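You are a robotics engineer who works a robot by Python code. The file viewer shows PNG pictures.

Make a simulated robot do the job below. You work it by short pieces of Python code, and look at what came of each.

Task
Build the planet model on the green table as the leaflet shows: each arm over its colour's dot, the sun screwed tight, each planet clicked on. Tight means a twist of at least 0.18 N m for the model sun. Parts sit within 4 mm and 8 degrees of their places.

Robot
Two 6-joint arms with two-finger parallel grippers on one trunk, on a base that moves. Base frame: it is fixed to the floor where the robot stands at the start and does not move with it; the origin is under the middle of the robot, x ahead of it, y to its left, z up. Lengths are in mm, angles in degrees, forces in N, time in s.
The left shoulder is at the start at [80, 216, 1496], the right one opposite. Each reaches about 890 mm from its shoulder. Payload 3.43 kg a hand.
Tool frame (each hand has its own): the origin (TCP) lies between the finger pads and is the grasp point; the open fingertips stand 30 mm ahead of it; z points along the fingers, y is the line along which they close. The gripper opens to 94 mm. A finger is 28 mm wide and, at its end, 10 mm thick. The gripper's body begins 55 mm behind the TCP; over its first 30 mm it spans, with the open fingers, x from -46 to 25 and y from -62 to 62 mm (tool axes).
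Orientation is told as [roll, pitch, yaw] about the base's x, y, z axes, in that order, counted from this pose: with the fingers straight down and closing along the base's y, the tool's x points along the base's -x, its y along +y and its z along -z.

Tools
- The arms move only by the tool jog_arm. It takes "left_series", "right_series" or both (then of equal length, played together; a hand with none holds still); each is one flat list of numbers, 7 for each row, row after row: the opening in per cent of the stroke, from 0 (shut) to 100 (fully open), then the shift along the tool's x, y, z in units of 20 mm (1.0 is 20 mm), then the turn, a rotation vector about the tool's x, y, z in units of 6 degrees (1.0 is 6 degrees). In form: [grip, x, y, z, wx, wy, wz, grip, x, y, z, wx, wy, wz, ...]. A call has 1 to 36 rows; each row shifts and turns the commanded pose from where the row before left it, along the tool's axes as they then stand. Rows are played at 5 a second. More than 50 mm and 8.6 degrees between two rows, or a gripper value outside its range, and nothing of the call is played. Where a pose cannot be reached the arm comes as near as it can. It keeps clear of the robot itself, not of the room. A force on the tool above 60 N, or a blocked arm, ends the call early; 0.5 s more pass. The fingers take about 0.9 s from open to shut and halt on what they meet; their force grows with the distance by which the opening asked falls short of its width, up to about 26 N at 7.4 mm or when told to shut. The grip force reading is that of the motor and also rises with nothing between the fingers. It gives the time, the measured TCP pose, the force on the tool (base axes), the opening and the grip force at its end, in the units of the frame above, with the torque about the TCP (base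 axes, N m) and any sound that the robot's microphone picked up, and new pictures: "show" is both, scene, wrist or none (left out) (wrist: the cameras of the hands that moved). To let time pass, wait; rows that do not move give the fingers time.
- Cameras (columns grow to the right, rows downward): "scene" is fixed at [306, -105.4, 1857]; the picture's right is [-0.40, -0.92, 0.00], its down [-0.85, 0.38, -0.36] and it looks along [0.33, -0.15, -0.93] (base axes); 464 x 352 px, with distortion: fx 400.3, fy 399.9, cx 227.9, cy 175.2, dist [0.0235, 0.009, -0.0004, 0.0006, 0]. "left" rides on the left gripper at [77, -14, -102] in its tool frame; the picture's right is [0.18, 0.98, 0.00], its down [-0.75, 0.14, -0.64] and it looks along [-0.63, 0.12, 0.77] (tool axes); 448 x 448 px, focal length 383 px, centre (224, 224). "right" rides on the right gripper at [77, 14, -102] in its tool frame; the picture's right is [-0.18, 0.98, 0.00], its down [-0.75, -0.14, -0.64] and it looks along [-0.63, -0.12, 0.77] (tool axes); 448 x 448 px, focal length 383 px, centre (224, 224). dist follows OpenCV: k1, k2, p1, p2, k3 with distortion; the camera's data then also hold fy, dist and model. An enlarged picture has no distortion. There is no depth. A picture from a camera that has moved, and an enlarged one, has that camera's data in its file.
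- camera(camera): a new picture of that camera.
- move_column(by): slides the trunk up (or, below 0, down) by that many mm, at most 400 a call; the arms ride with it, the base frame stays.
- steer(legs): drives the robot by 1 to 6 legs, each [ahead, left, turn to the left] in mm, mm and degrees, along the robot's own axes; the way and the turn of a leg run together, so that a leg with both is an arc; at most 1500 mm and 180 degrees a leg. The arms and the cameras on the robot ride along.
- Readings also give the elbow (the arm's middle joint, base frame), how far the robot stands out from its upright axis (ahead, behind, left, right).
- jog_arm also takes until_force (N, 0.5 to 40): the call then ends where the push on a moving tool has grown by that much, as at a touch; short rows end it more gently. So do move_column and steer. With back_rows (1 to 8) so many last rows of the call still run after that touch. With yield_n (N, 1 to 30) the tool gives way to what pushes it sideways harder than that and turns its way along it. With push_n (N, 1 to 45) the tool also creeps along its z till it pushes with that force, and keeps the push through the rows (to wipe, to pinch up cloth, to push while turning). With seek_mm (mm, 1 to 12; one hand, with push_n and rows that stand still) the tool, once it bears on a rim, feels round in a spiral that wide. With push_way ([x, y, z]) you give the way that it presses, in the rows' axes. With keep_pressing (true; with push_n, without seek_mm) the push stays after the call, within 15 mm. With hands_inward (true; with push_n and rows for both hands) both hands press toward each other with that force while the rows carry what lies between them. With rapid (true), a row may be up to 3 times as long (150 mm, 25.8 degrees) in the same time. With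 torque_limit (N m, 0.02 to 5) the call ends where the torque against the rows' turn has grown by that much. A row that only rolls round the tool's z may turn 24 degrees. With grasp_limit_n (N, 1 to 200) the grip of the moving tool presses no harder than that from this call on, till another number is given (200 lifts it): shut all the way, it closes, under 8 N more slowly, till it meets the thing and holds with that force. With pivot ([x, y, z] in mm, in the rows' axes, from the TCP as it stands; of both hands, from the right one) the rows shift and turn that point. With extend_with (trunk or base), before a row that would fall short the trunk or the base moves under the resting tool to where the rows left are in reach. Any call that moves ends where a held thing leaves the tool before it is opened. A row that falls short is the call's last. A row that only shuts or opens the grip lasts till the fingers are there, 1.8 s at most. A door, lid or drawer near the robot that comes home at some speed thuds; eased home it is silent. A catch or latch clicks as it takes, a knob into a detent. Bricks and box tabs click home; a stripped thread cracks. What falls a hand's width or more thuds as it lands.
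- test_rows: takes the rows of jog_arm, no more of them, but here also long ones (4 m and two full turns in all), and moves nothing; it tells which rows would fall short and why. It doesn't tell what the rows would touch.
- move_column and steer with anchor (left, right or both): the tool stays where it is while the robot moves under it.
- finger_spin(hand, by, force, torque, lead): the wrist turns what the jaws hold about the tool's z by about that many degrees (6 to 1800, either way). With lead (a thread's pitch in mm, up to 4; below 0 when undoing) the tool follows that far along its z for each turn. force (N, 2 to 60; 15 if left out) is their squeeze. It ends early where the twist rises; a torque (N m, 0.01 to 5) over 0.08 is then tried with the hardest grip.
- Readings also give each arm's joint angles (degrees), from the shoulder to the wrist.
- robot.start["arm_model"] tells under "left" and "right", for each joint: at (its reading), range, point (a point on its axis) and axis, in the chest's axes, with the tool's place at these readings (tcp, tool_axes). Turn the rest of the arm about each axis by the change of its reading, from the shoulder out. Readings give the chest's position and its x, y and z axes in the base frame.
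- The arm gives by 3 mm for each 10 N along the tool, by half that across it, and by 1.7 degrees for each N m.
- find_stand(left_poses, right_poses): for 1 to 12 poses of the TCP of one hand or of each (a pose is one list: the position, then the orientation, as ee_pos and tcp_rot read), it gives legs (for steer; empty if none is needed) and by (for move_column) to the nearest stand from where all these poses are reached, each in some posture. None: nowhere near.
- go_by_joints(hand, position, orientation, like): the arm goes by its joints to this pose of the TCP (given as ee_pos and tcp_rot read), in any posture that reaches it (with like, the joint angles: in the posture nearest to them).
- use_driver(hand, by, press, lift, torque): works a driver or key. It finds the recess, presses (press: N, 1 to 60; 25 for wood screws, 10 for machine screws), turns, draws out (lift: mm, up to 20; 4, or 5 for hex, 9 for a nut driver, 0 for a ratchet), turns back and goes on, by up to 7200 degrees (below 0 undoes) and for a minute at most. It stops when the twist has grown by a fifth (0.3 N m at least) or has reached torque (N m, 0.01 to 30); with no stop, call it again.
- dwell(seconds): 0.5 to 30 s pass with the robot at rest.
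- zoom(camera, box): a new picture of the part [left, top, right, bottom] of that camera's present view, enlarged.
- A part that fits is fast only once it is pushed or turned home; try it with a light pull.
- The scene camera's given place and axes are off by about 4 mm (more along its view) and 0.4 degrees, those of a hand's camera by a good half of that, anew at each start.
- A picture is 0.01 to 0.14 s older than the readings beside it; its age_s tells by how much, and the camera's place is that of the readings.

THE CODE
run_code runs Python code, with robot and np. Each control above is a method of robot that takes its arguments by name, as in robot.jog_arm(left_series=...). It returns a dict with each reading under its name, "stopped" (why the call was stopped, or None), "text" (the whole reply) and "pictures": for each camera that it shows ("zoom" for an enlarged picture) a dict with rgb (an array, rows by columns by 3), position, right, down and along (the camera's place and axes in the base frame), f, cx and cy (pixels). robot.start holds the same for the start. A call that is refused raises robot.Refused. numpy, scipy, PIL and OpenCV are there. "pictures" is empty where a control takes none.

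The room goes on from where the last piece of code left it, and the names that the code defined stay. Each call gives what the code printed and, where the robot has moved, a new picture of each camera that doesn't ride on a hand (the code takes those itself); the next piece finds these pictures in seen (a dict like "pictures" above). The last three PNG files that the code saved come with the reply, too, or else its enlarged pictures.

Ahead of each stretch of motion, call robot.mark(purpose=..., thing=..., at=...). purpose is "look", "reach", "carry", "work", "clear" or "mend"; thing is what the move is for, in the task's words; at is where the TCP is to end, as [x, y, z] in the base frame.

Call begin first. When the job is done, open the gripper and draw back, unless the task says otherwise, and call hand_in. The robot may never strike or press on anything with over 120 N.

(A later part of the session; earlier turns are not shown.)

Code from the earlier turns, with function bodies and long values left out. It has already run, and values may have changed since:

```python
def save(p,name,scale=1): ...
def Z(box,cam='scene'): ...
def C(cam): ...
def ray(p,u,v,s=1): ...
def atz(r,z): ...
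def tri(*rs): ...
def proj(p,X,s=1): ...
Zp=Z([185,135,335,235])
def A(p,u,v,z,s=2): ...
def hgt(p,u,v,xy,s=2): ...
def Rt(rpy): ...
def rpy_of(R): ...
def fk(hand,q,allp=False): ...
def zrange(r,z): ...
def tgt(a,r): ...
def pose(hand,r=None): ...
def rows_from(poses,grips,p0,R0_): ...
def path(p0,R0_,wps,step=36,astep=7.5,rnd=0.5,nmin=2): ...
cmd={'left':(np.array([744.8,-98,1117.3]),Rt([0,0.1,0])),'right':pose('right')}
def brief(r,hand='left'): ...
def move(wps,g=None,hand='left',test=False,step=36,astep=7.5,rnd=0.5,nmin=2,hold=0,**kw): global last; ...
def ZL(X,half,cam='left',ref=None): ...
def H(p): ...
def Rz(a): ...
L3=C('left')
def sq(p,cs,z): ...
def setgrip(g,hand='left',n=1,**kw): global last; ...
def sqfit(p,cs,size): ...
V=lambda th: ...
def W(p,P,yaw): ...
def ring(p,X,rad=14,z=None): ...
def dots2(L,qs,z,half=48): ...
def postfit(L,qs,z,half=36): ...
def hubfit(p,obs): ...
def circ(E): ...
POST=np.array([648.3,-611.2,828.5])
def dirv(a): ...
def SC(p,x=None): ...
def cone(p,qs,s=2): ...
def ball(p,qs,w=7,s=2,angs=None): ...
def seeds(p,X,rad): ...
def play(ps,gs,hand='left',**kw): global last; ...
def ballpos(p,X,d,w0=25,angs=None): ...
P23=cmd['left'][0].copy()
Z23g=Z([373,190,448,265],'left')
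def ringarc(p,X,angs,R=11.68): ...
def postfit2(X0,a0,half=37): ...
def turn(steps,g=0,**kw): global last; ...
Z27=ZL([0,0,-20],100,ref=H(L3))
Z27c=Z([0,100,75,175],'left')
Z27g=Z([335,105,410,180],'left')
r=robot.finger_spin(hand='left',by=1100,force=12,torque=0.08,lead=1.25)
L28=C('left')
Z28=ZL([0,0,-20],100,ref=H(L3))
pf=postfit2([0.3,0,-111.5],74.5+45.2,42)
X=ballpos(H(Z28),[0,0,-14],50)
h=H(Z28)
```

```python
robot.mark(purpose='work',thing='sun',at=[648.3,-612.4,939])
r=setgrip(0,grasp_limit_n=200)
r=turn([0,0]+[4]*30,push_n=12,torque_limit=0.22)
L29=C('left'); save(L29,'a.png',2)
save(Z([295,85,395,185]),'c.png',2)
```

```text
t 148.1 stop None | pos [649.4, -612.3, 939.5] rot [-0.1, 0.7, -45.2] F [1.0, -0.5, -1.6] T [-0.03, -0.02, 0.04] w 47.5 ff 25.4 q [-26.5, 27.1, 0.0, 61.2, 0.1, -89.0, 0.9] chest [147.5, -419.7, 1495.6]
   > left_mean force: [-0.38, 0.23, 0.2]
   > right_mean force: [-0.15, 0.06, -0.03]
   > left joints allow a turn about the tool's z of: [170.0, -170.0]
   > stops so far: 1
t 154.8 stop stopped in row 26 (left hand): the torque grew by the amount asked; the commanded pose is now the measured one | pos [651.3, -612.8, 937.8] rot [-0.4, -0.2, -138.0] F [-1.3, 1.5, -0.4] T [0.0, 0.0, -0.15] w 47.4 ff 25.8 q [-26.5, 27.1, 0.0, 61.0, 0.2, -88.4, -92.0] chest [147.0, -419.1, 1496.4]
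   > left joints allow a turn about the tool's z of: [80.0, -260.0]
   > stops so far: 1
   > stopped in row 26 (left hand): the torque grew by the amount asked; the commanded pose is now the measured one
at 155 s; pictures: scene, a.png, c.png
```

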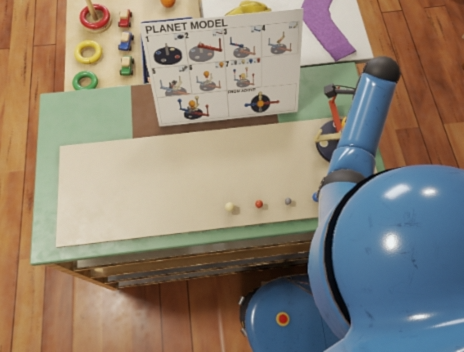

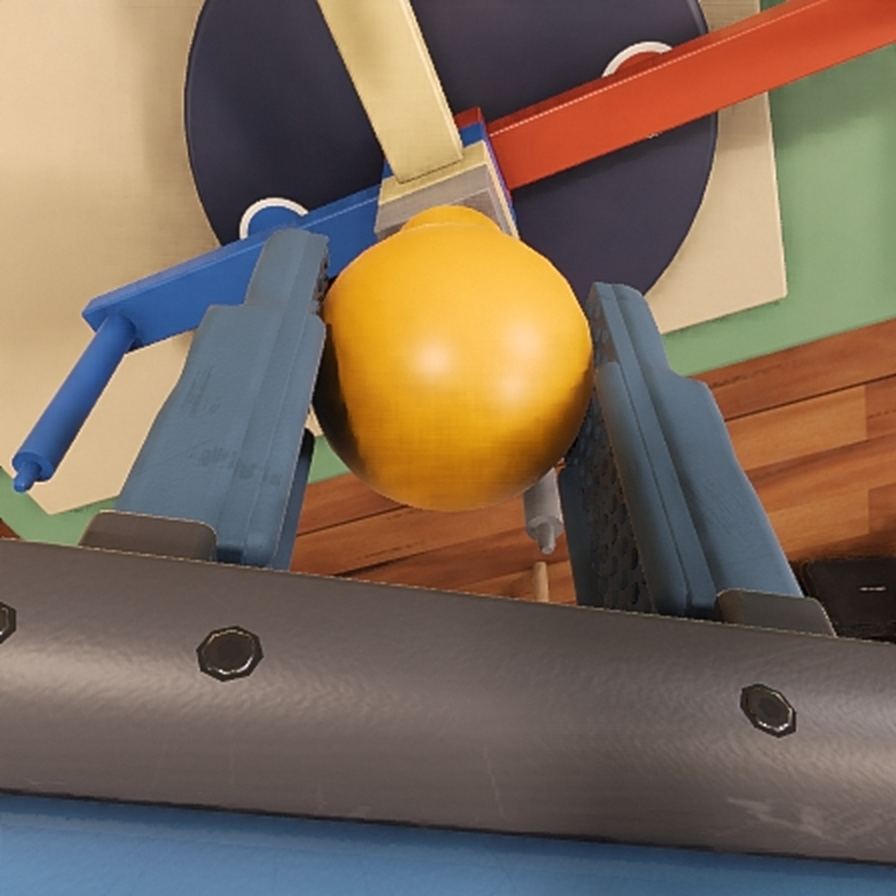

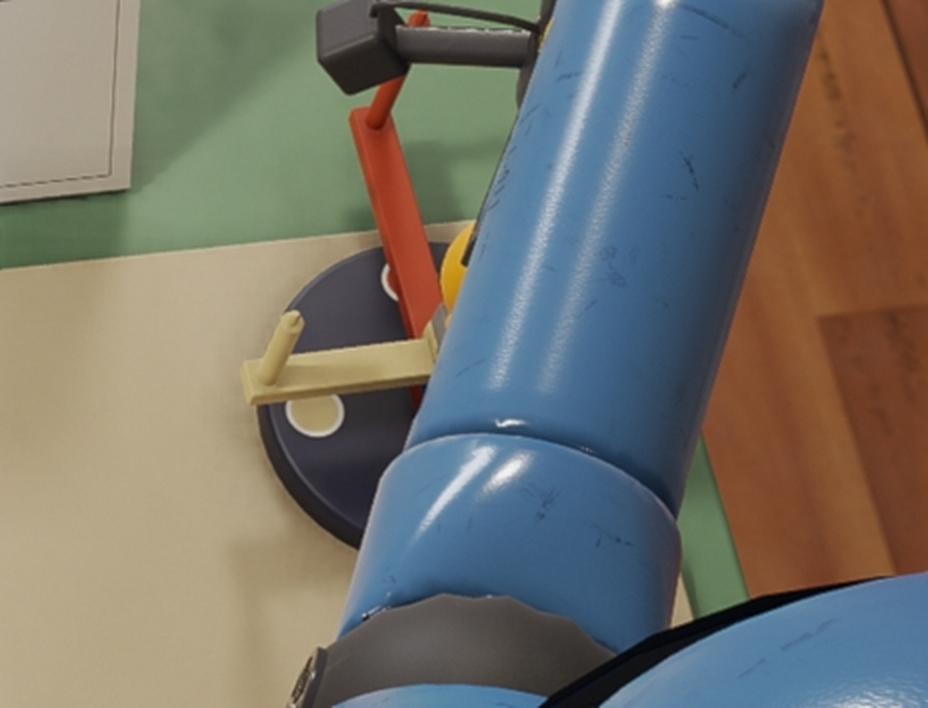

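```python
robot.mark(purpose='work',thing='sun',at=[648.3,-612.4,939])
r=turn([0,0,0.5,0.5,0.5,0,0],push_n=12,torque_limit=0.55)
```

```text
t 156.9 stop None | pos [651.4, -612.8, 937.8] rot [-0.3, -0.2, -138.7] F [-3.2, 3.5, 12.4] T [0.09, 0.09, 0.2] w 47.4 ff 25.5 q [-26.4, 27.5, 0.0, 60.1, 0.2, -88.0, -92.7] chest [144.3, -417.1, 1495.8]
   > left_mean force: [-3.51, 3.89, 12.16]
   > right_mean force: [-0.03, -0.12, -0.23]
   > left joints allow a turn about the tool's z of: [80.0, -260.0]
   > stops so far: 1
at 157 s; pictures: scene
```

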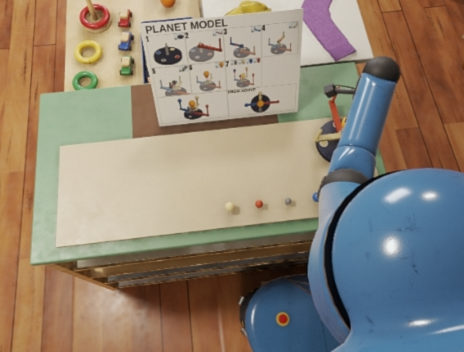

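```python
r=turn([0.4,0.4,0.4,0,0],push_n=12,torque_limit=0.2)
for i in range(3):
    q=robot.camera(camera='left'); print(q.get('left_torque'),q.get('left_force'))
```

```text
t 158.2 stop None | pos [651.4, -612.9, 937.8] rot [-0.3, -0.3, -140.1] F [-4.1, 5.1, 11.1] T [0.04, 0.04, 0.23] w 47.4 ff 25.2 q [-26.5, 27.5, 0.0, 60.3, 0.2, -88.1, -94.0] chest [144.8, -417.4, 1495.7]
   > left_mean force: [-3.47, 3.69, 12.22]
   > right_mean force: [-0.22, 0.13, 0.27]
   > left joints allow a turn about the tool's z of: [70.0, -260.0]
   > stops so far: 1
None None
None None
None None
at 158 s; pictures: scene
```

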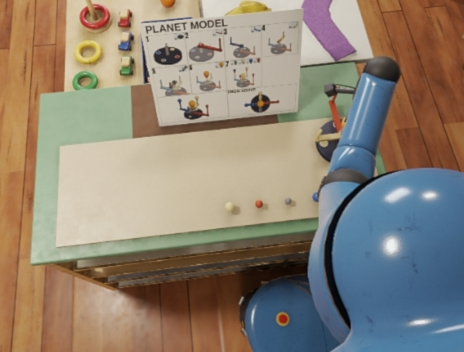

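```python
r=turn([1,1,1,1,1,0,0],push_n=12,torque_limit=0.15)
save(Z([295,85,395,185]),'c.png',2)
```

```text
t 160.6 stop None | pos [651.3, -613.1, 937.6] rot [-0.6, -0.1, -144.6] F [-2.1, 2.4, 13.2] T [0.15, 0.12, 0.2] w 47.0 ff 25.2 q [-26.5, 27.8, 0.0, 59.6, 0.1, -88.2, -98.5] chest [144.5, -417.2, 1495.8]
   > left_mean force: [-3.44, 3.58, 11.85]
   > right_mean force: [-0.06, -0.22, 0.22]
   > left joints allow a turn about the tool's z of: [70.0, -270.0]
   > stops so far: 1
at 161 s; pictures: scene, c.png
```

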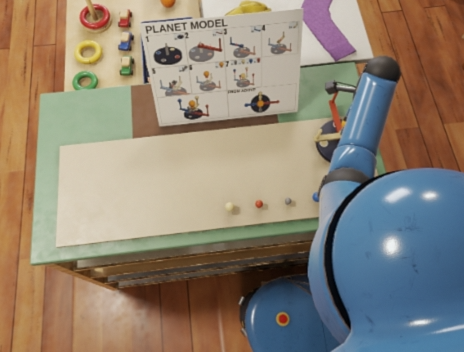

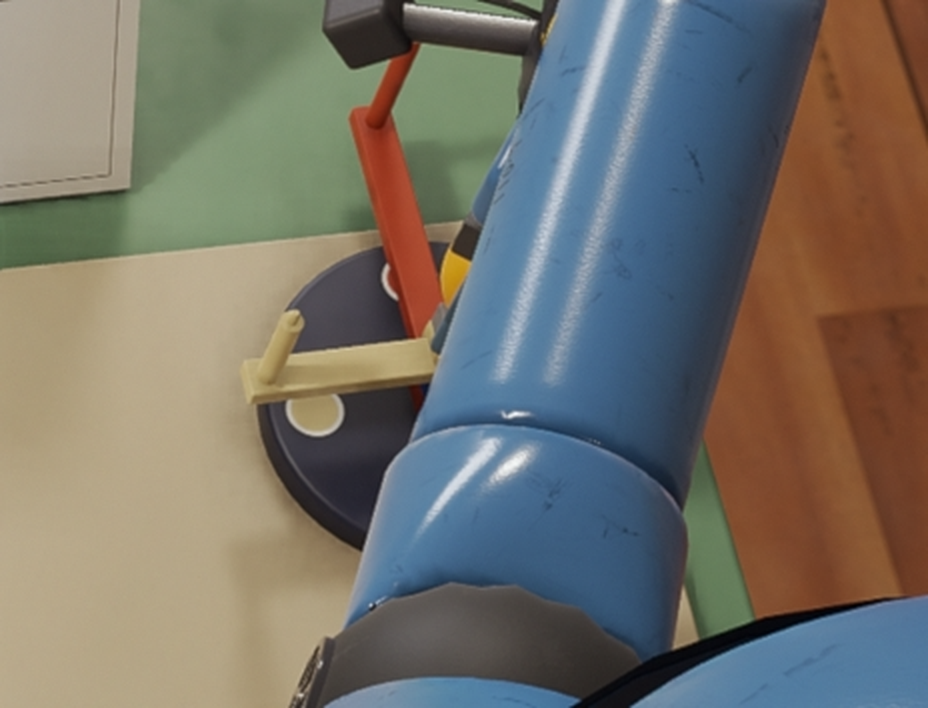

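```python
Z30=ZL([0,0,-20],100,ref=H(L3)); save(Z30,'a.png',2)
r=turn([2]*13+[0,0],push_n=12,torque_limit=0.12)
Z31=ZL([0,0,-20],100,ref=H(L3)); save(Z31,'b.png',2)
save(Z([295,85,395,185]),'c.png',2)
```

```text
t 161.5 stop stopped in row 3 (left hand): the torque grew by the amount asked; the commanded pose is now the measured one | pos [651.3, -613.0, 937.4] rot [-0.3, -0.2, -146.9] F [-1.8, 1.9, 2.5] T [-0.11, -0.06, -0.26] w 47.1 ff 24.9 q [-26.5, 27.3, 0.0, 60.6, 0.2, -88.3, -100.8] chest [146.4, -418.7, 1494.6]
   > left joints allow a turn about the tool's z of: [70.0, -270.0]
   > stops so far: 1
   > stopped in row 3 (left hand): the torque grew by the amount asked; the commanded pose is now the measured one
at 161 s; pictures: scene, a.png, b.png, c.png
```

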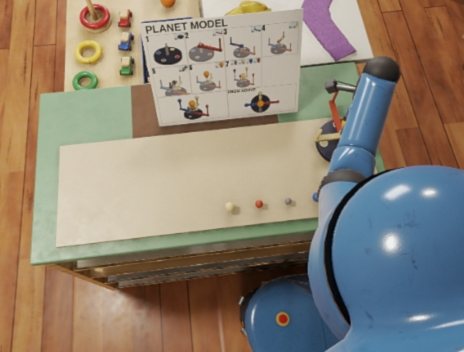

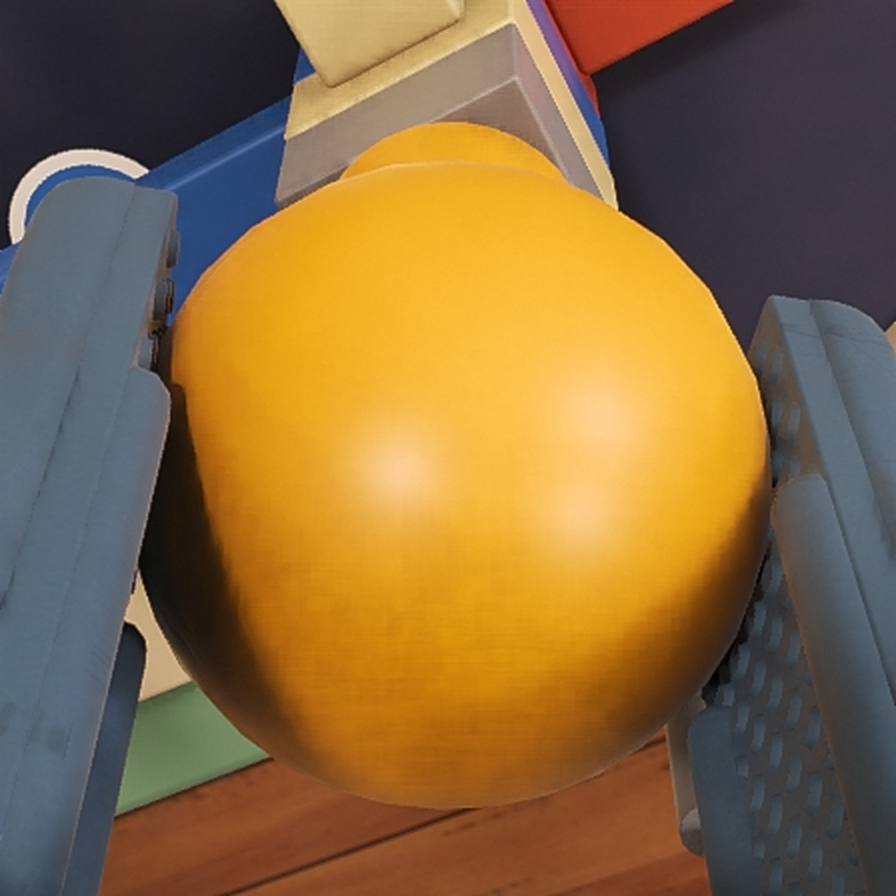

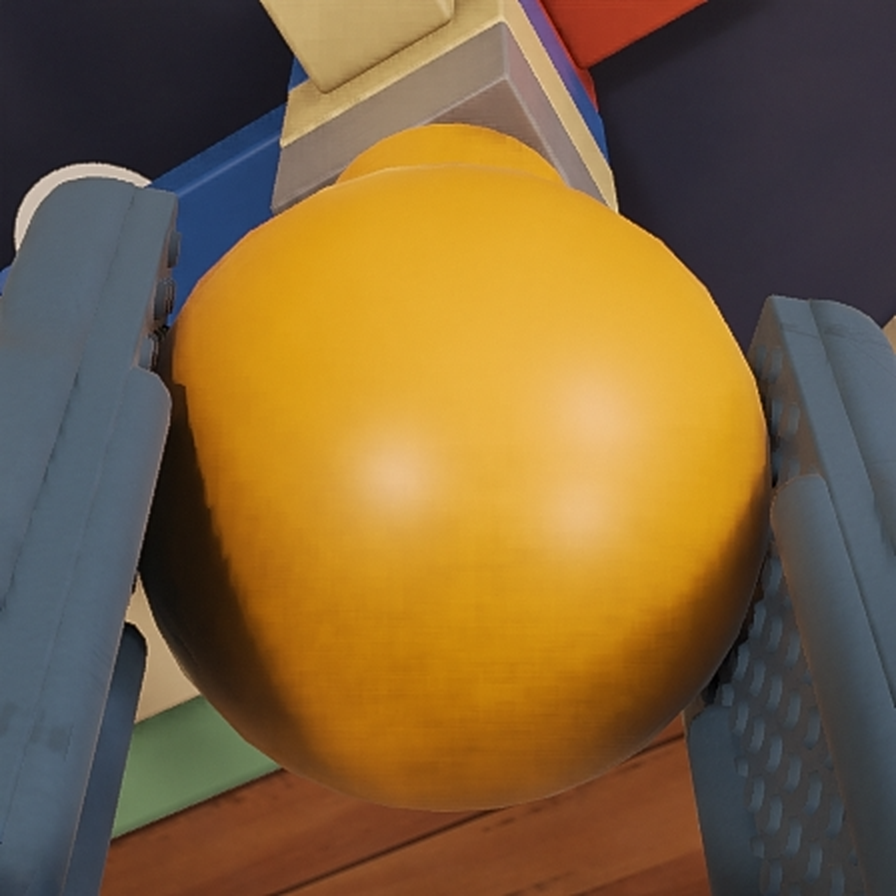

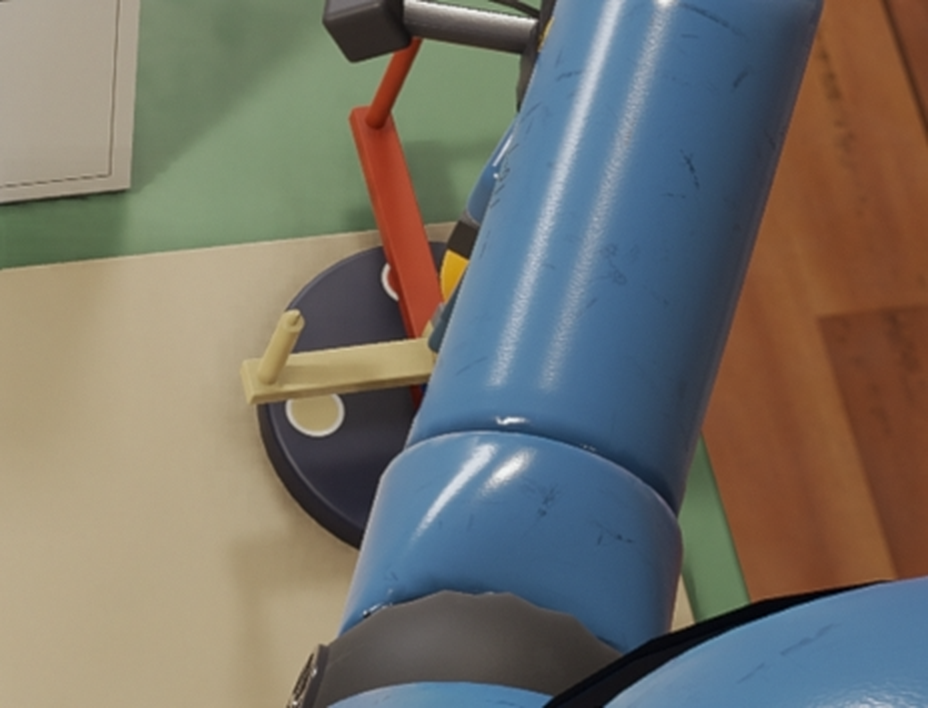

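```python
r=turn([1]+[1.5]*9+[0.7,0,0],push_n=8,torque_limit=0.75)
save(Z([295,85,395,185]),'c.png',2)
```

```text
t 166.6 stop None | pos [649.7, -612.6, 937.1] rot [-0.4, -0.6, -160.3] F [-3.6, 1.9, 7.6] T [0.01, 0.05, 0.58] w 47.1 ff 24.7 q [-26.4, 27.7, 0.0, 59.9, 0.3, -88.2, -114.4] chest [145.9, -417.9, 1495.4]
   > left_mean force: [-3.54, 2.6, 7.5]
   > right_mean force: [-0.01, 0.11, -0.2]
   > left joints allow a turn about the tool's z of: [50.0, -280.0]
   > stops so far: 1
at 167 s; pictures: scene, c.png
```

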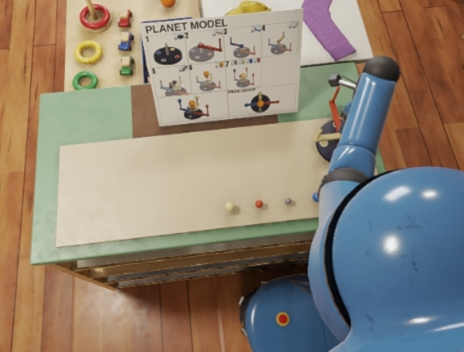

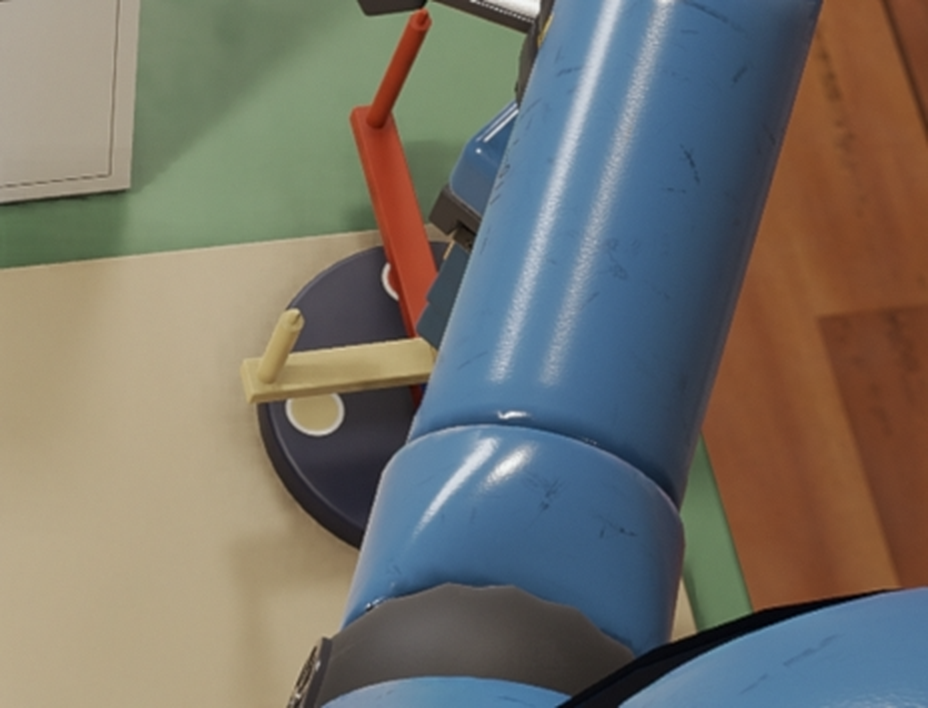

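```python
print(r['text'][-330:])
robot.mark(purpose='clear',thing='sun',at=[649,-612,1000])
r=setgrip(66)
L32=C('left'); save(L32,'a.png',2); print(L32['position'],np.degrees(np.arctan2(L32['along'][1],L32['along'][0]))-10.62)
Z32=ZL([0,0,-20],100,ref=H(L3))
X=ballpos(H(Z32),[0,0,-13],50); print('sun',X)
pf32=postfit2([0.3,0,-109.5],74.3-r['left_tcp_rot'][2],42); print(pf32)
Z32c=Z([0,100,80,180],'left'); Z32g=Z([300,170,410,280],'left'); save(Z32g,'b.png',2)
```

```text
oints allow a turn about the tool's z of: [50.0, -280.0]
trunk travel left (down, up): [-827.0, 13.0]
robot x, y, heading: [148.4, -419.1, -19.5]
stands out: [615.0, 380.0, 351.0, 566.0]
chest position: [145.9, -417.9, 1495.4]
chest axes: [[0.9422, -0.335, 0.001], [0.335, 0.9422, -0.0001], [-0.0009, 0.0004, 1.0]]
stops so far: 1
t 168.7 stop None | pos [649.9, -612.9, 936.8] rot [-0.5, -0.7, -160.4] F [0.1, 0.0, 0.2] T [0.0, -0.03, 0.02] w 61.8 ff 0.1 q [-26.5, 27.5, 0.0, 60.3, 0.3, -88.4, -114.4] chest [147.3, -418.8, 1496.2]
   > left_mean force: [-0.43, 0.26, 0.38]
   > right_mean force: [0.12, 0.0, 0.03]
   > left joints allow a turn about the tool's z of: [50.0, -280.0]
   > stops so far: 1
[ 720.1 -574.4 1037.5] -160.98811067378992
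sun [ -0.41  -0.4  -11.75]
   ring [ -32.17  -43.3  -109.5 ] 17
   ring [  29.67   43.99 -109.5 ] 64
(array([  -1.65,    0.27, -108.37]), np.float64(-125.31722012556928))
at 169 s; pictures: scene, a.png, b.png
```

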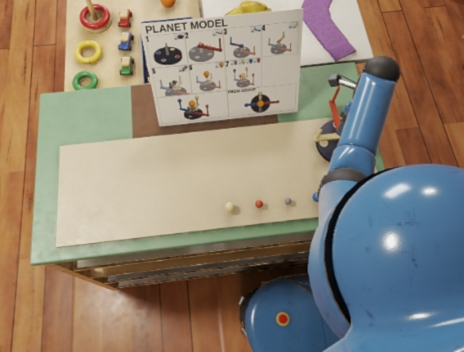

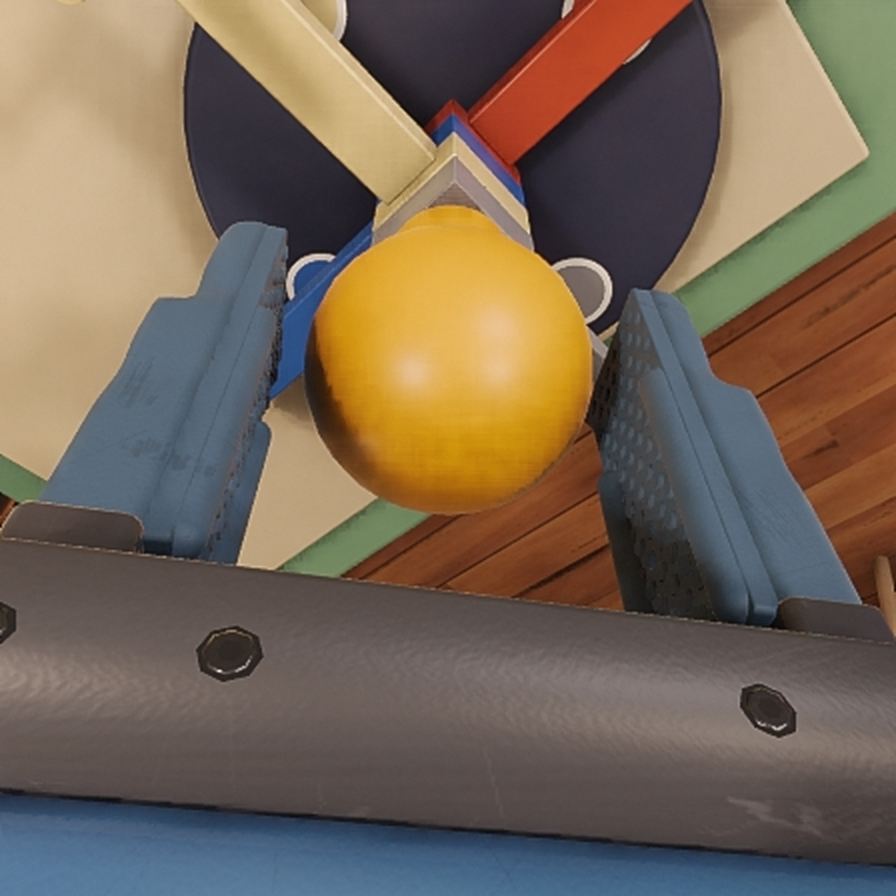

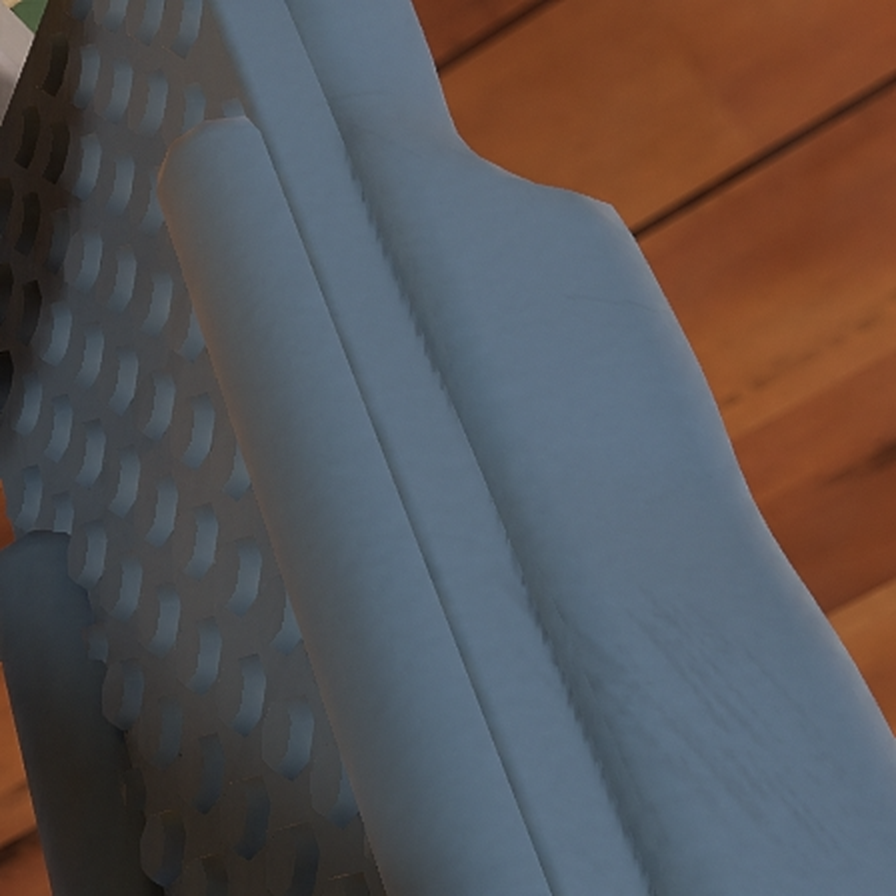

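```python
cmd['left']=(np.array([649.2,-612.4,937.0]),Rt([-0.45,-0.6,-160.4]))
rs,sa=ball(W(Z23g,P23+[-0.6,1,-1.5],55),[(369,490),(500,371),(620,490),(500,596),(580,400),(400,555)],angs=np.r_[-60:180:4])
X,e=tri(rs,ray(SC(Zp),638,452,2)); print('grey',X,e,2*sa*np.linalg.norm(X-rs[0]))
robot.mark(purpose='reach',thing='grey planet',at=[548.7,-387.7,848])
p=cmd['left'][0]
wps=[([p[0],p[1],1010],-160.4),([560,-410,945],-108),([548.7,-387.7,900],-105.5),([548.7,-387.7,874],-105.5)]
_=move(wps,test=True)
r=move(wps,g=lambda i,n:66 if i<4 else 36,astep=8.3,rnd=0.4)
P33=cmd['left'][0].copy()
L33=C('left'); save(L33,'a.png',2)
Z33=ZL([0,0,-50],45,ref=H(L3)); save(Z33,'b.png',2)
Zm1=Z([295,85,395,185]); save(Zm1,'c.png',2)
```

```text
grey [ 549.62 -388.2   826.84] [0.45, 0.45] 17.844246298440183
13 rows: every row is in reach
t 171.6 stop None | pos [554.3, -386.4, 868.4] rot [0.2, 0.0, -106.7] F [-0.1, 0.1, -0.9] T [-0.04, 0.0, 0.0] w 34.0 ff 0.1 q [-9.5, -8.6, 0.0, 94.7, -0.1, -85.9, -77.7] chest [147.3, -418.6, 1496.2]
   > left joints allow a turn about the tool's z of: [90.0, -250.0]
   > stops so far: 1
   cmd [ 548.7 -387.7  874. ] 13 rows
at 172 s; pictures: scene, a.png, b.png, c.png
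```

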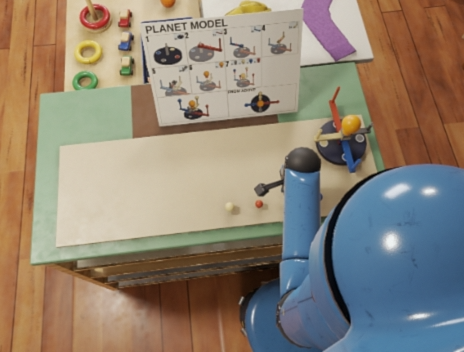

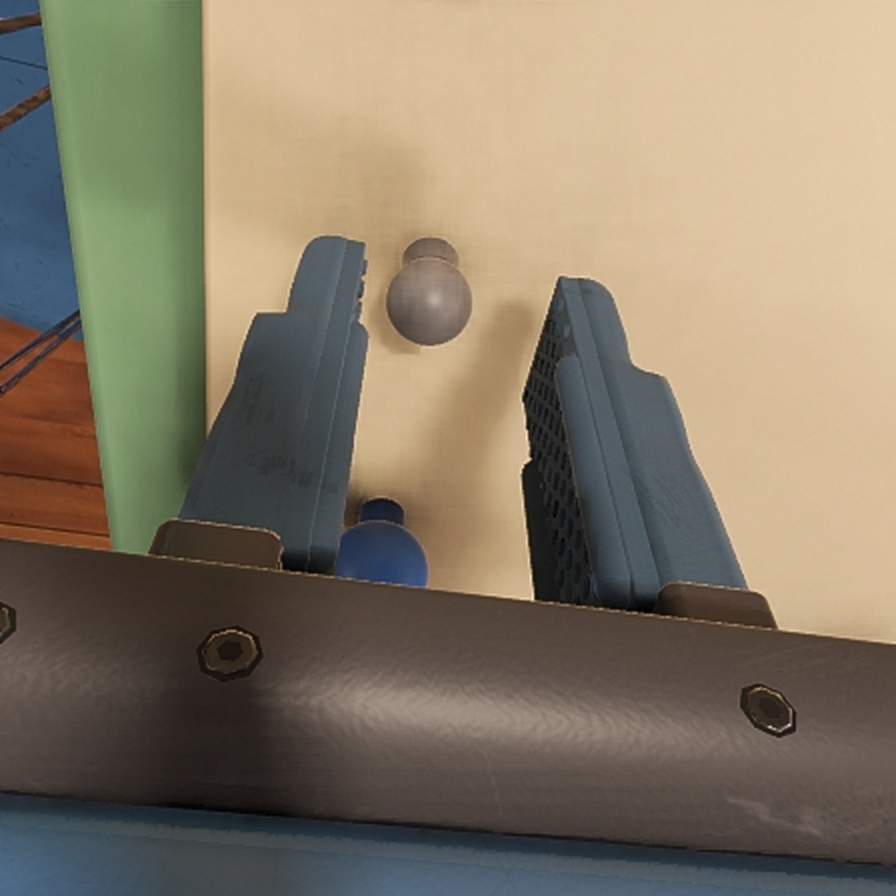

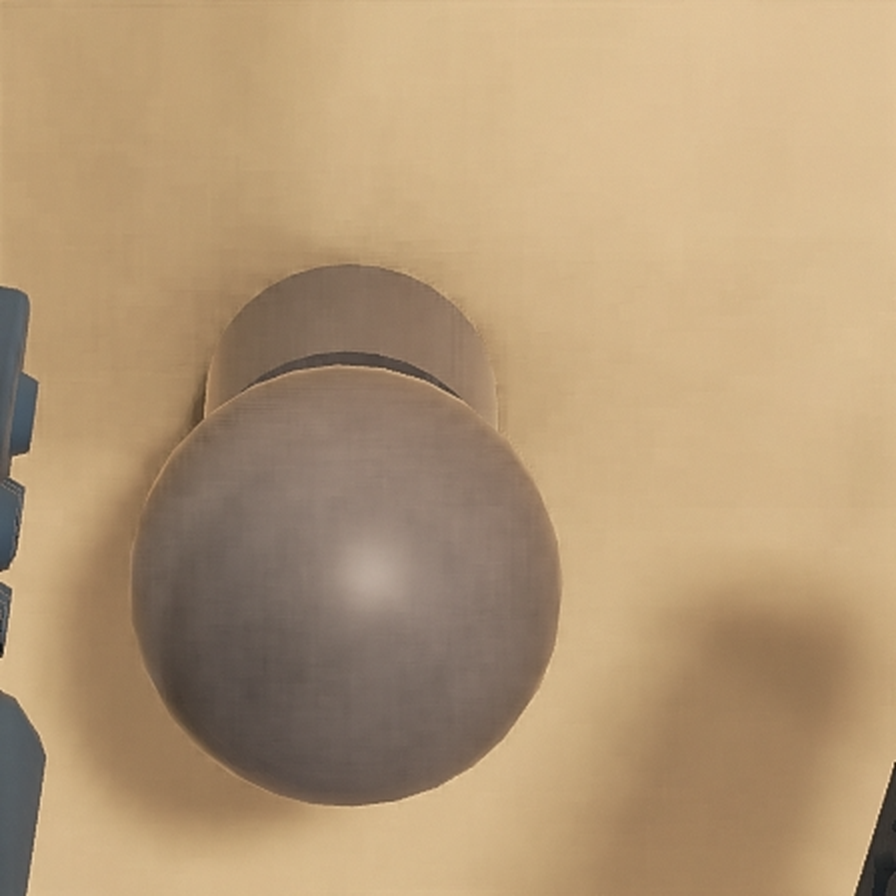

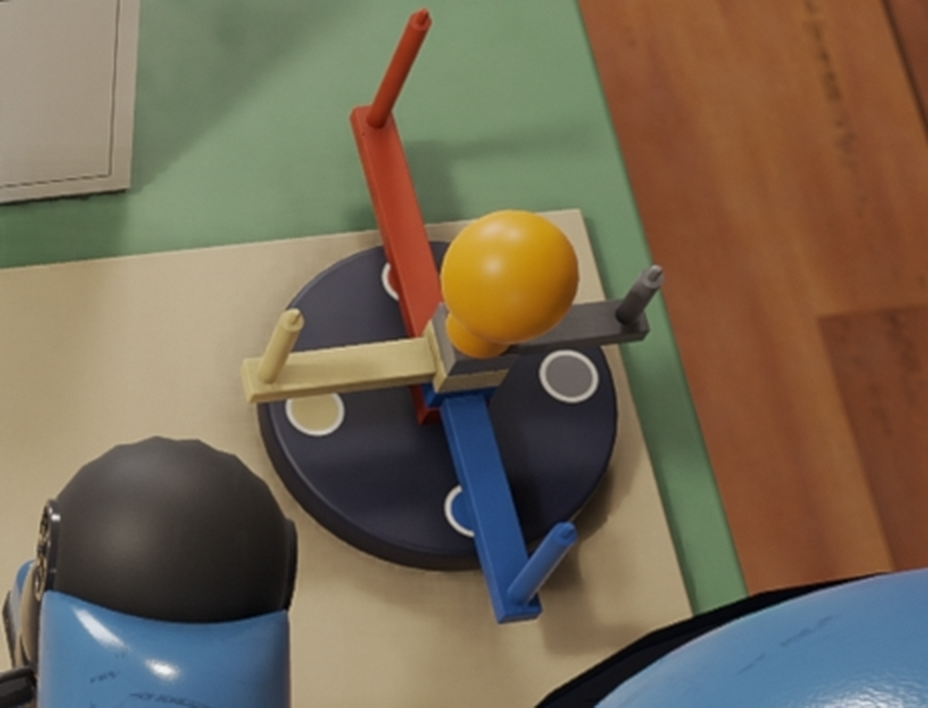

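```python
cmd['left']=(np.array([553.2,-386.5,869.0]),Rt([0.1,0.05,-106.7])); P33=cmd['left'][0].copy()
rs,sa=ball(H(Z33),[(131,585),(345,365),(562,585),(350,806),(195,740),(500,740)])
for d in (17.9,18): print(d,rs[0]+rs[1]*d/2/sa)
X=rs[0]+rs[1]*8.97/sa; h=H(Z33)
for dz in (16,17,18,19): print(dz,circ([A(h,*q,X[2]-dz) for q in [(205,400),(219,341),(262,291),(350,263),(432,290),(481,342),(497,400)]]))
print(P33+Rz(-106.7)@X)
```

```text
17.9 [  2.43  -3.88 -40.55]
18 [  2.86  -3.82 -41.34]
16 (array([ 2.19, -4.04,  6.51]), np.float64(0.07))
17 (array([ 2.68, -3.97,  6.55]), np.float64(0.07))
18 (array([ 3.17, -3.9 ,  6.59]), np.float64(0.07))
19 (array([ 3.67, -3.84,  6.63]), np.float64(0.07))
[ 548.76 -387.89  828.14]
at 172 s; pictures: none, as the robot has not moved
```

```python
t=P33+Rz(-106.7)@(X-[0,0,-21])
robot.mark(purpose='reach',thing='grey planet',at=t.round(1).tolist())
r=move([(t,-105.5)],g=30,step=10)
Z34=ZL([0,0,-27],45,ref=H(L3)); save(Z34,'a.png',2)
X=ballpos(H(Z34),[0,0,-21],17.95,w0=45); print(X)
```

```text
t 172.9 stop None | pos [550.3, -388.0, 847.5] rot [0.1, 0.1, -105.7] F [0.0, -0.2, 0.2] T [-0.04, -0.03, 0.0] w 28.1 ff 0.1 q [-10.2, -8.3, 0.0, 90.8, -0.1, -82.4, -75.9] chest [147.1, -418.5, 1496.2]
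   > left joints allow a turn about the tool's z of: [90.0, -240.0]
   > stops so far: 1
   cmd [ 548.76 -387.89  849.14] 4 rows
[ -0.46  -0.25 -21.07]
at 173 s; pictures: scene, a.png
```

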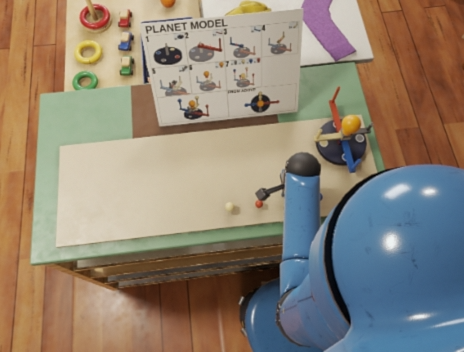

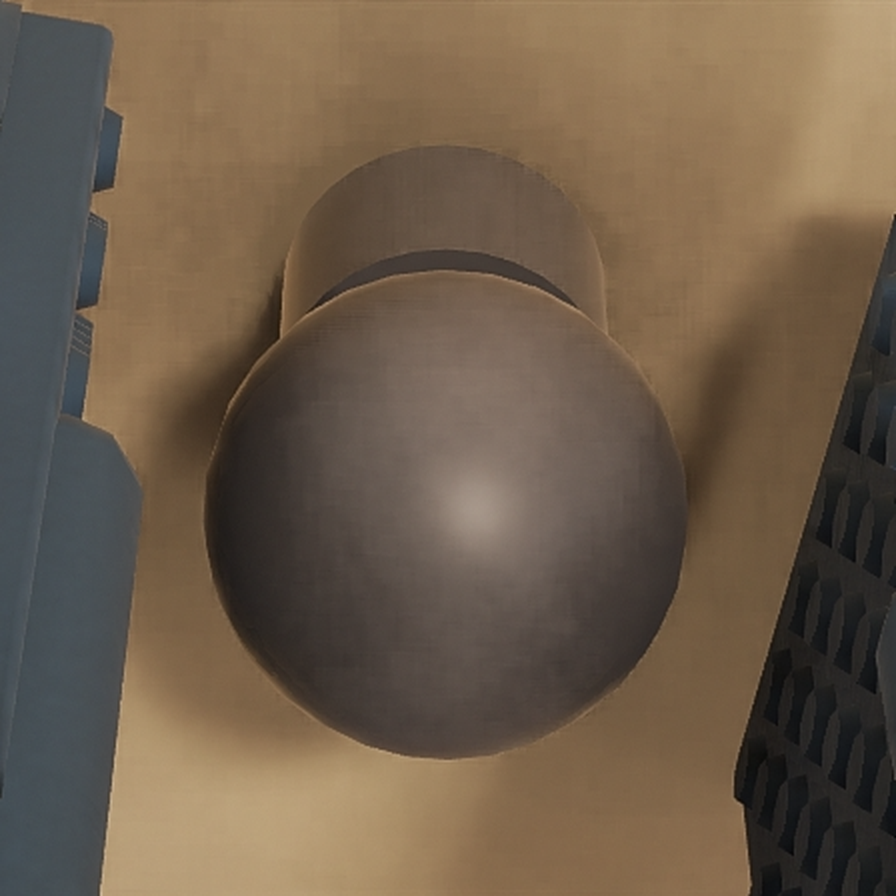

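```python
r=setgrip(0)
Z35=ZL([0,0,-27],45,ref=H(L3)); save(Z35,'a.png',2)
assert 13<r['left_gripper_width']<19
PIN={'grey':POST+58.4*dirv(-104.8)+[0,0,91],'cream':POST+79*dirv(74.3)+[0,0,91],'blue':POST+99.6*dirv(164.3)+[0,0,91],'red':POST+123.5*dirv(-15.7)+[0,0,91]}
q=PIN['grey']
robot.mark(purpose='carry',thing='grey planet',at=[round(q[0],1),round(q[1],1),950])
p=cmd['left'][0]
r=move([([p[0]+2,p[1]-8,915],-105.5),([588,-520,1008],-105.5),([q[0]-4,q[1]+12,1004],-105.5),([q[0],q[1],982],-105.5)],g=0)
P36=cmd['left'][0].copy()
L36=C('left'); save(L36,'b.png',2)
Z36=ZL([0,0,-50],70,ref=H(L3)); save(Z36,'c.png',2)
```

```text
t 173.6 stop None | pos [550.1, -387.3, 848.8] rot [0.1, 0.1, -105.2] F [0.8, -0.2, 1.1] T [-0.01, -0.01, 0.01] w 16.3 ff 25.8 q [-10.2, -8.3, 0.0, 91.0, -0.1, -82.6, -75.3] chest [147.1, -418.5, 1496.2]
   > left_mean force: [0.14, -0.03, -0.09]
   > right_mean force: [-0.42, 0.35, -0.23]
   > left joints allow a turn about the tool's z of: [90.0, -240.0]
   > stops so far: 1
t 176.7 stop None | pos [635.9, -667.5, 982.3] rot [0.1, 0.1, -105.2] F [-0.7, -1.0, -0.3] T [0.0, 0.02, -0.01] w 16.3 ff 25.7 q [-31.7, 32.6, 0.0, 60.1, -0.1, -92.6, -53.9] chest [147.1, -418.5, 1496.2]
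   > left joints allow a turn about the tool's z of: [110.0, -220.0]
   > stops so far: 1
   cmd [ 633.38 -667.66  982.  ] 13 rows
at 177 s; pictures: scene, a.png, b.png, c.png
```

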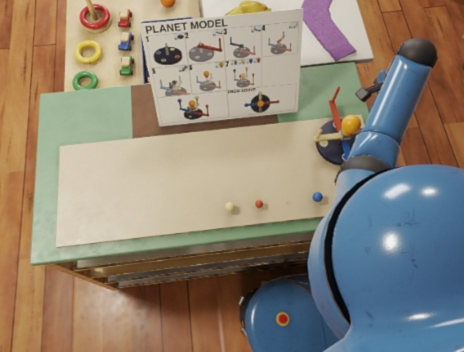

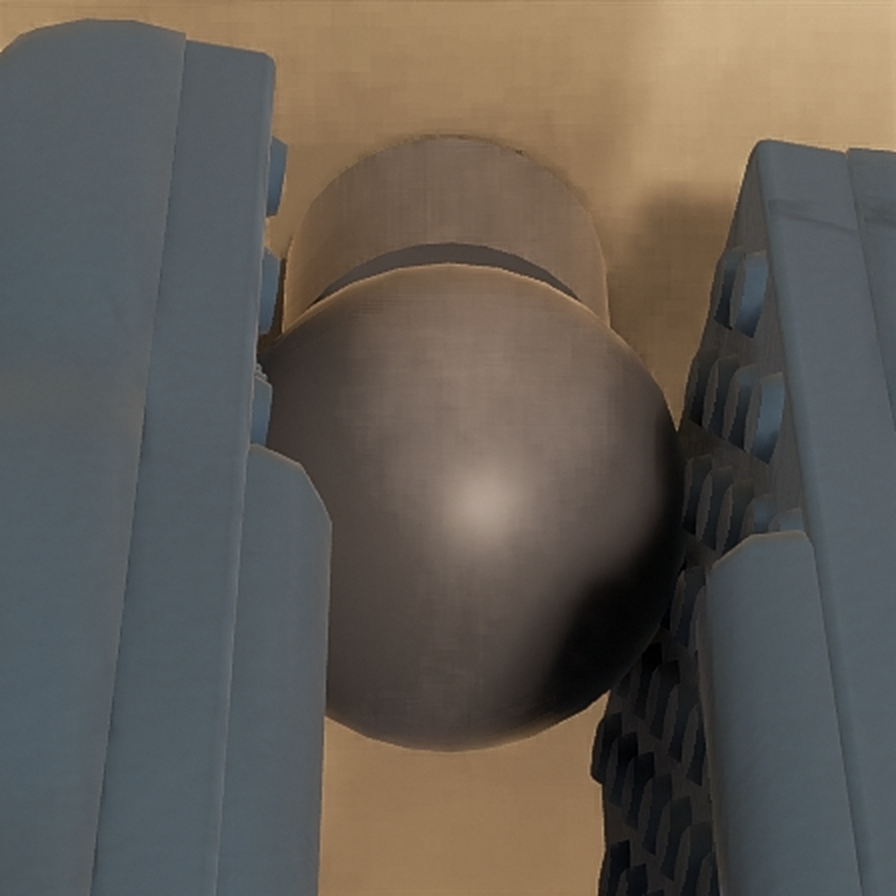

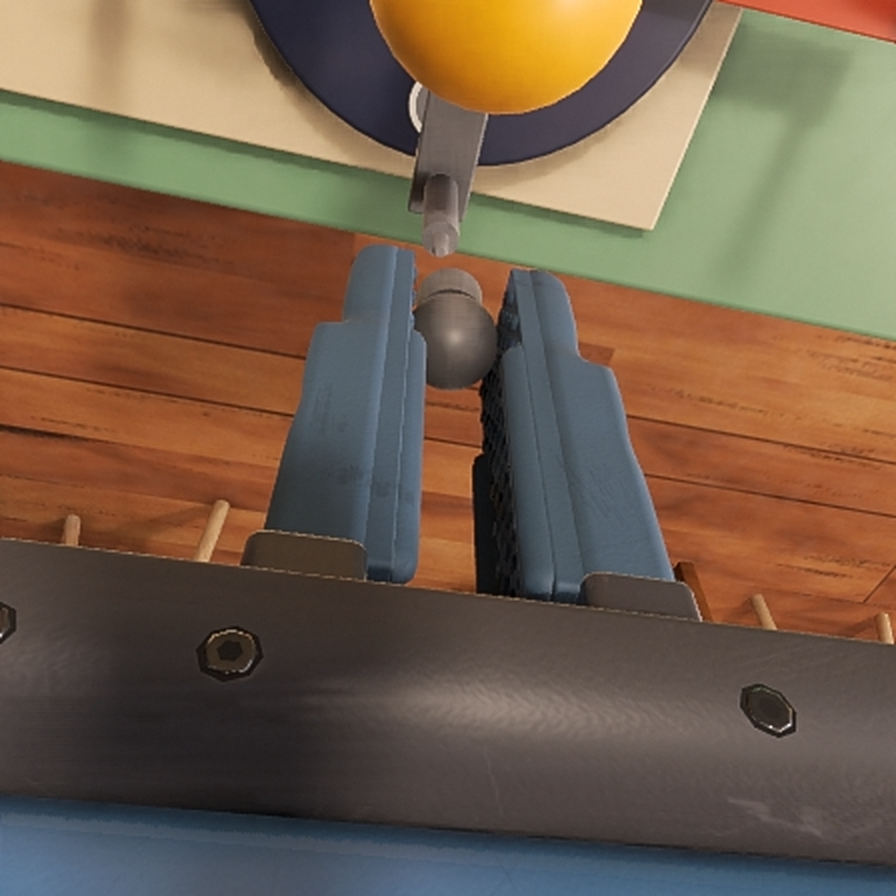

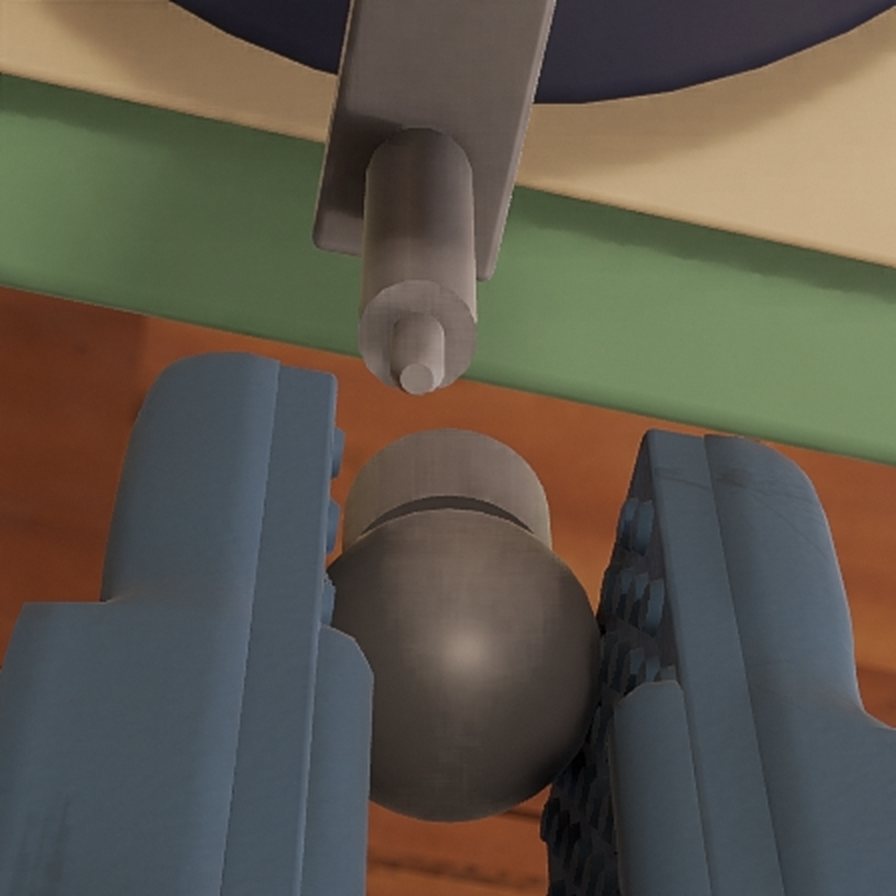

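```python
Z36s=Z([175,0,330,155],'left')
Xs=ballpos(H(Z36s),[-58,-2,-57],50,w0=40,angs=np.r_[5:176:3]); print('sun',Xs,'=> shoulder z',Xs[2]-12.6)
h=H(Z36)
nk=[(343,528),(352,487),(385,449),(448,429),(505,447),(538,482),(551,530)]
print('neck',circ([A(h,*q,-37.9) for q in nk]))
print('ball',ballpos(h,[-0.6,0,-21.3],17.95,w0=12,angs=np.r_[40:120:3,225:325:3]))
for z in (-68,-69.5,-71): print(z,'shoulder',A(h,418,336,z),'tip',A(h,417,379,z+7),'foot',A(h,420,178,z-31),'dia',np.linalg.norm(A(h,359,336,z)-A(h,478,336,z)),'from sun',np.linalg.norm((A(h,418,336,z)-Xs)[:2]))
```

```text
sun [-57.05  -0.9  -58.23] => shoulder z -70.82848461159706
neck (array([-0.63, -0.27,  6.54]), np.float64(0.1))
ball [ -0.56  -0.2  -21.37]
-68 shoulder [  0.83  -2.07 -68.  ] tip [  0.85  -2.08 -61.  ] foot [  1.2   -2.07 -99.  ] dia 8.663683743789127 from sun 57.88958111105769
-69.5 shoulder [  1.51  -1.95 -69.5 ] tip [  1.56  -1.97 -62.5 ] foot [   1.77   -1.97 -100.5 ] dia 8.740900176443215 from sun 58.56585205967531
-71 shoulder [  2.19  -1.84 -71.  ] tip [  2.27  -1.85 -64.  ] foot [   2.35   -1.88 -102.  ] dia 8.81811660909731 from sun 59.242385426480475
at 177 s; pictures: 245_zoom.png
```

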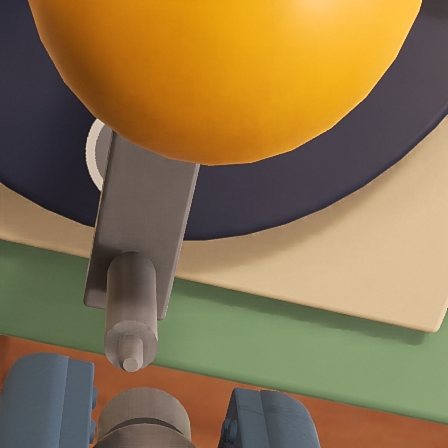

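```python
t=P36+Rz(-105.5)@np.array([2.45,-1.65,-22.5])
r=move([(t,-105.5)],g=0,step=10)
P37=t.copy()
Z37=ZL([0,0,-50],70,ref=H(L3)); save(Z37,'a.png',2)
Z37s=Z([175,0,330,155],'left')
Xs2=ballpos(H(Z37s),Xs-[2.45,-1.65,-22.5],50,w0=30,angs=np.r_[25:156:3]); print('sun',Xs2,Xs2-Xs)
```

```text
t 177.9 stop None | pos [634.4, -669.0, 960.6] rot [0.1, 0.1, -105.2] F [-0.3, 0.7, -1.0] T [0.02, 0.0, 0.0] w 16.3 ff 25.7 q [-32.0, 33.1, 0.0, 55.3, -0.1, -88.4, -53.6] chest [147.2, -418.6, 1496.2]
   > left joints allow a turn about the tool's z of: [110.0, -220.0]
   > stops so far: 1
   cmd [ 631.14 -669.58  959.5 ] 5 rows
sun [-59.4    0.72 -36.59] [-2.35  1.61 21.63]
at 178 s; pictures: scene, a.png
```

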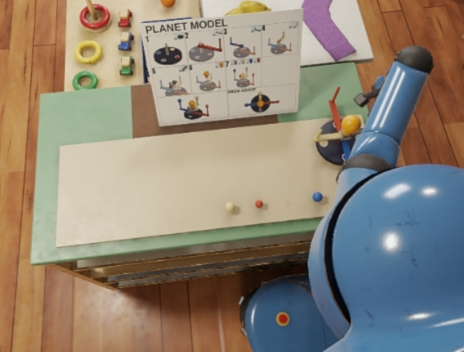

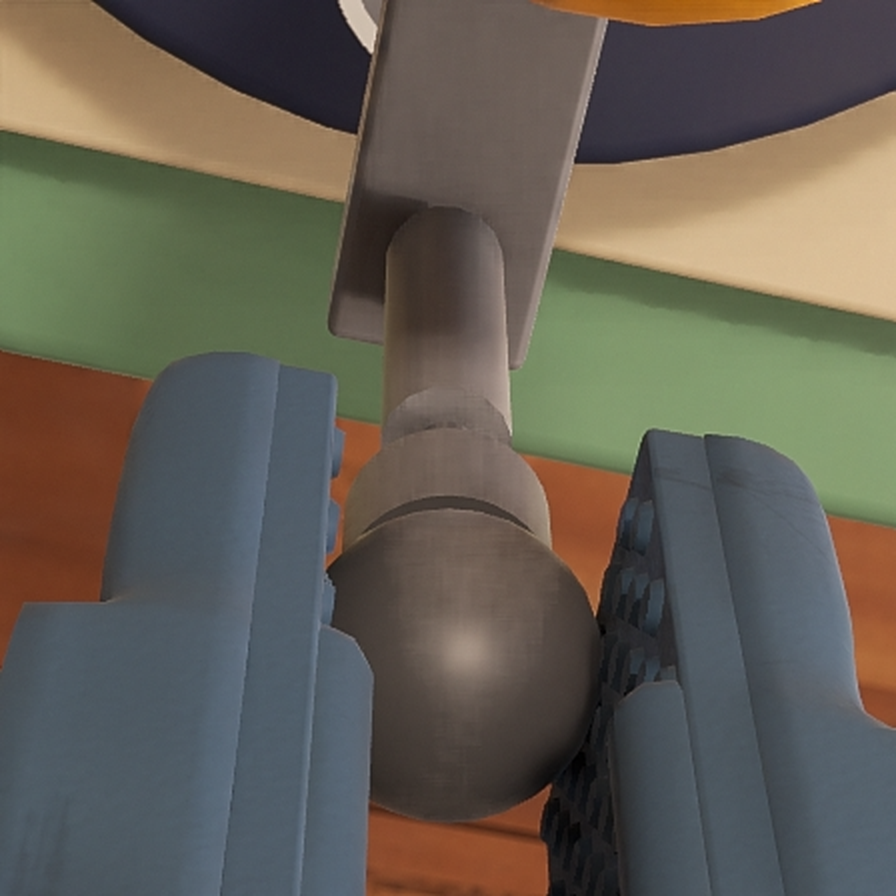

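```python
h=H(Z37); print(circ([A(h,*q,-48.2) for q in [(382,445),(392,416),(418,395),(447,389),(478,395),(503,418),(512,445)]]))
robot.mark(purpose='work',thing='grey planet',at=[round(P37[0],1),round(P37[1],1),949.5])
r=play([(P37-[0,0,1.2*i],-105.5) for i in range(1,13)],[0]*12,until_force=10)
Z38=ZL([0,0,-50],70,ref=H(L3)); save(Z38,'a.png',2)
```

```text
(array([-0.65, -0.23,  4.32]), np.float64(0.04))
t 180.5 stop None | pos [633.2, -669.3, 947.9] rot [0.2, 0.0, -105.1] F [-0.1, -0.3, 4.8] T [-0.01, 0.01, 0.04] w 16.3 ff 25.9 q [-32.0, 33.6, 0.0, 52.1, -0.1, -85.5, -53.5] chest [146.9, -419.1, 1496.3]
   > left joints allow a turn about the tool's z of: [110.0, -220.0]
   > heard: snap
   > stops so far: 1
at 181 s; pictures: scene, a.png
```

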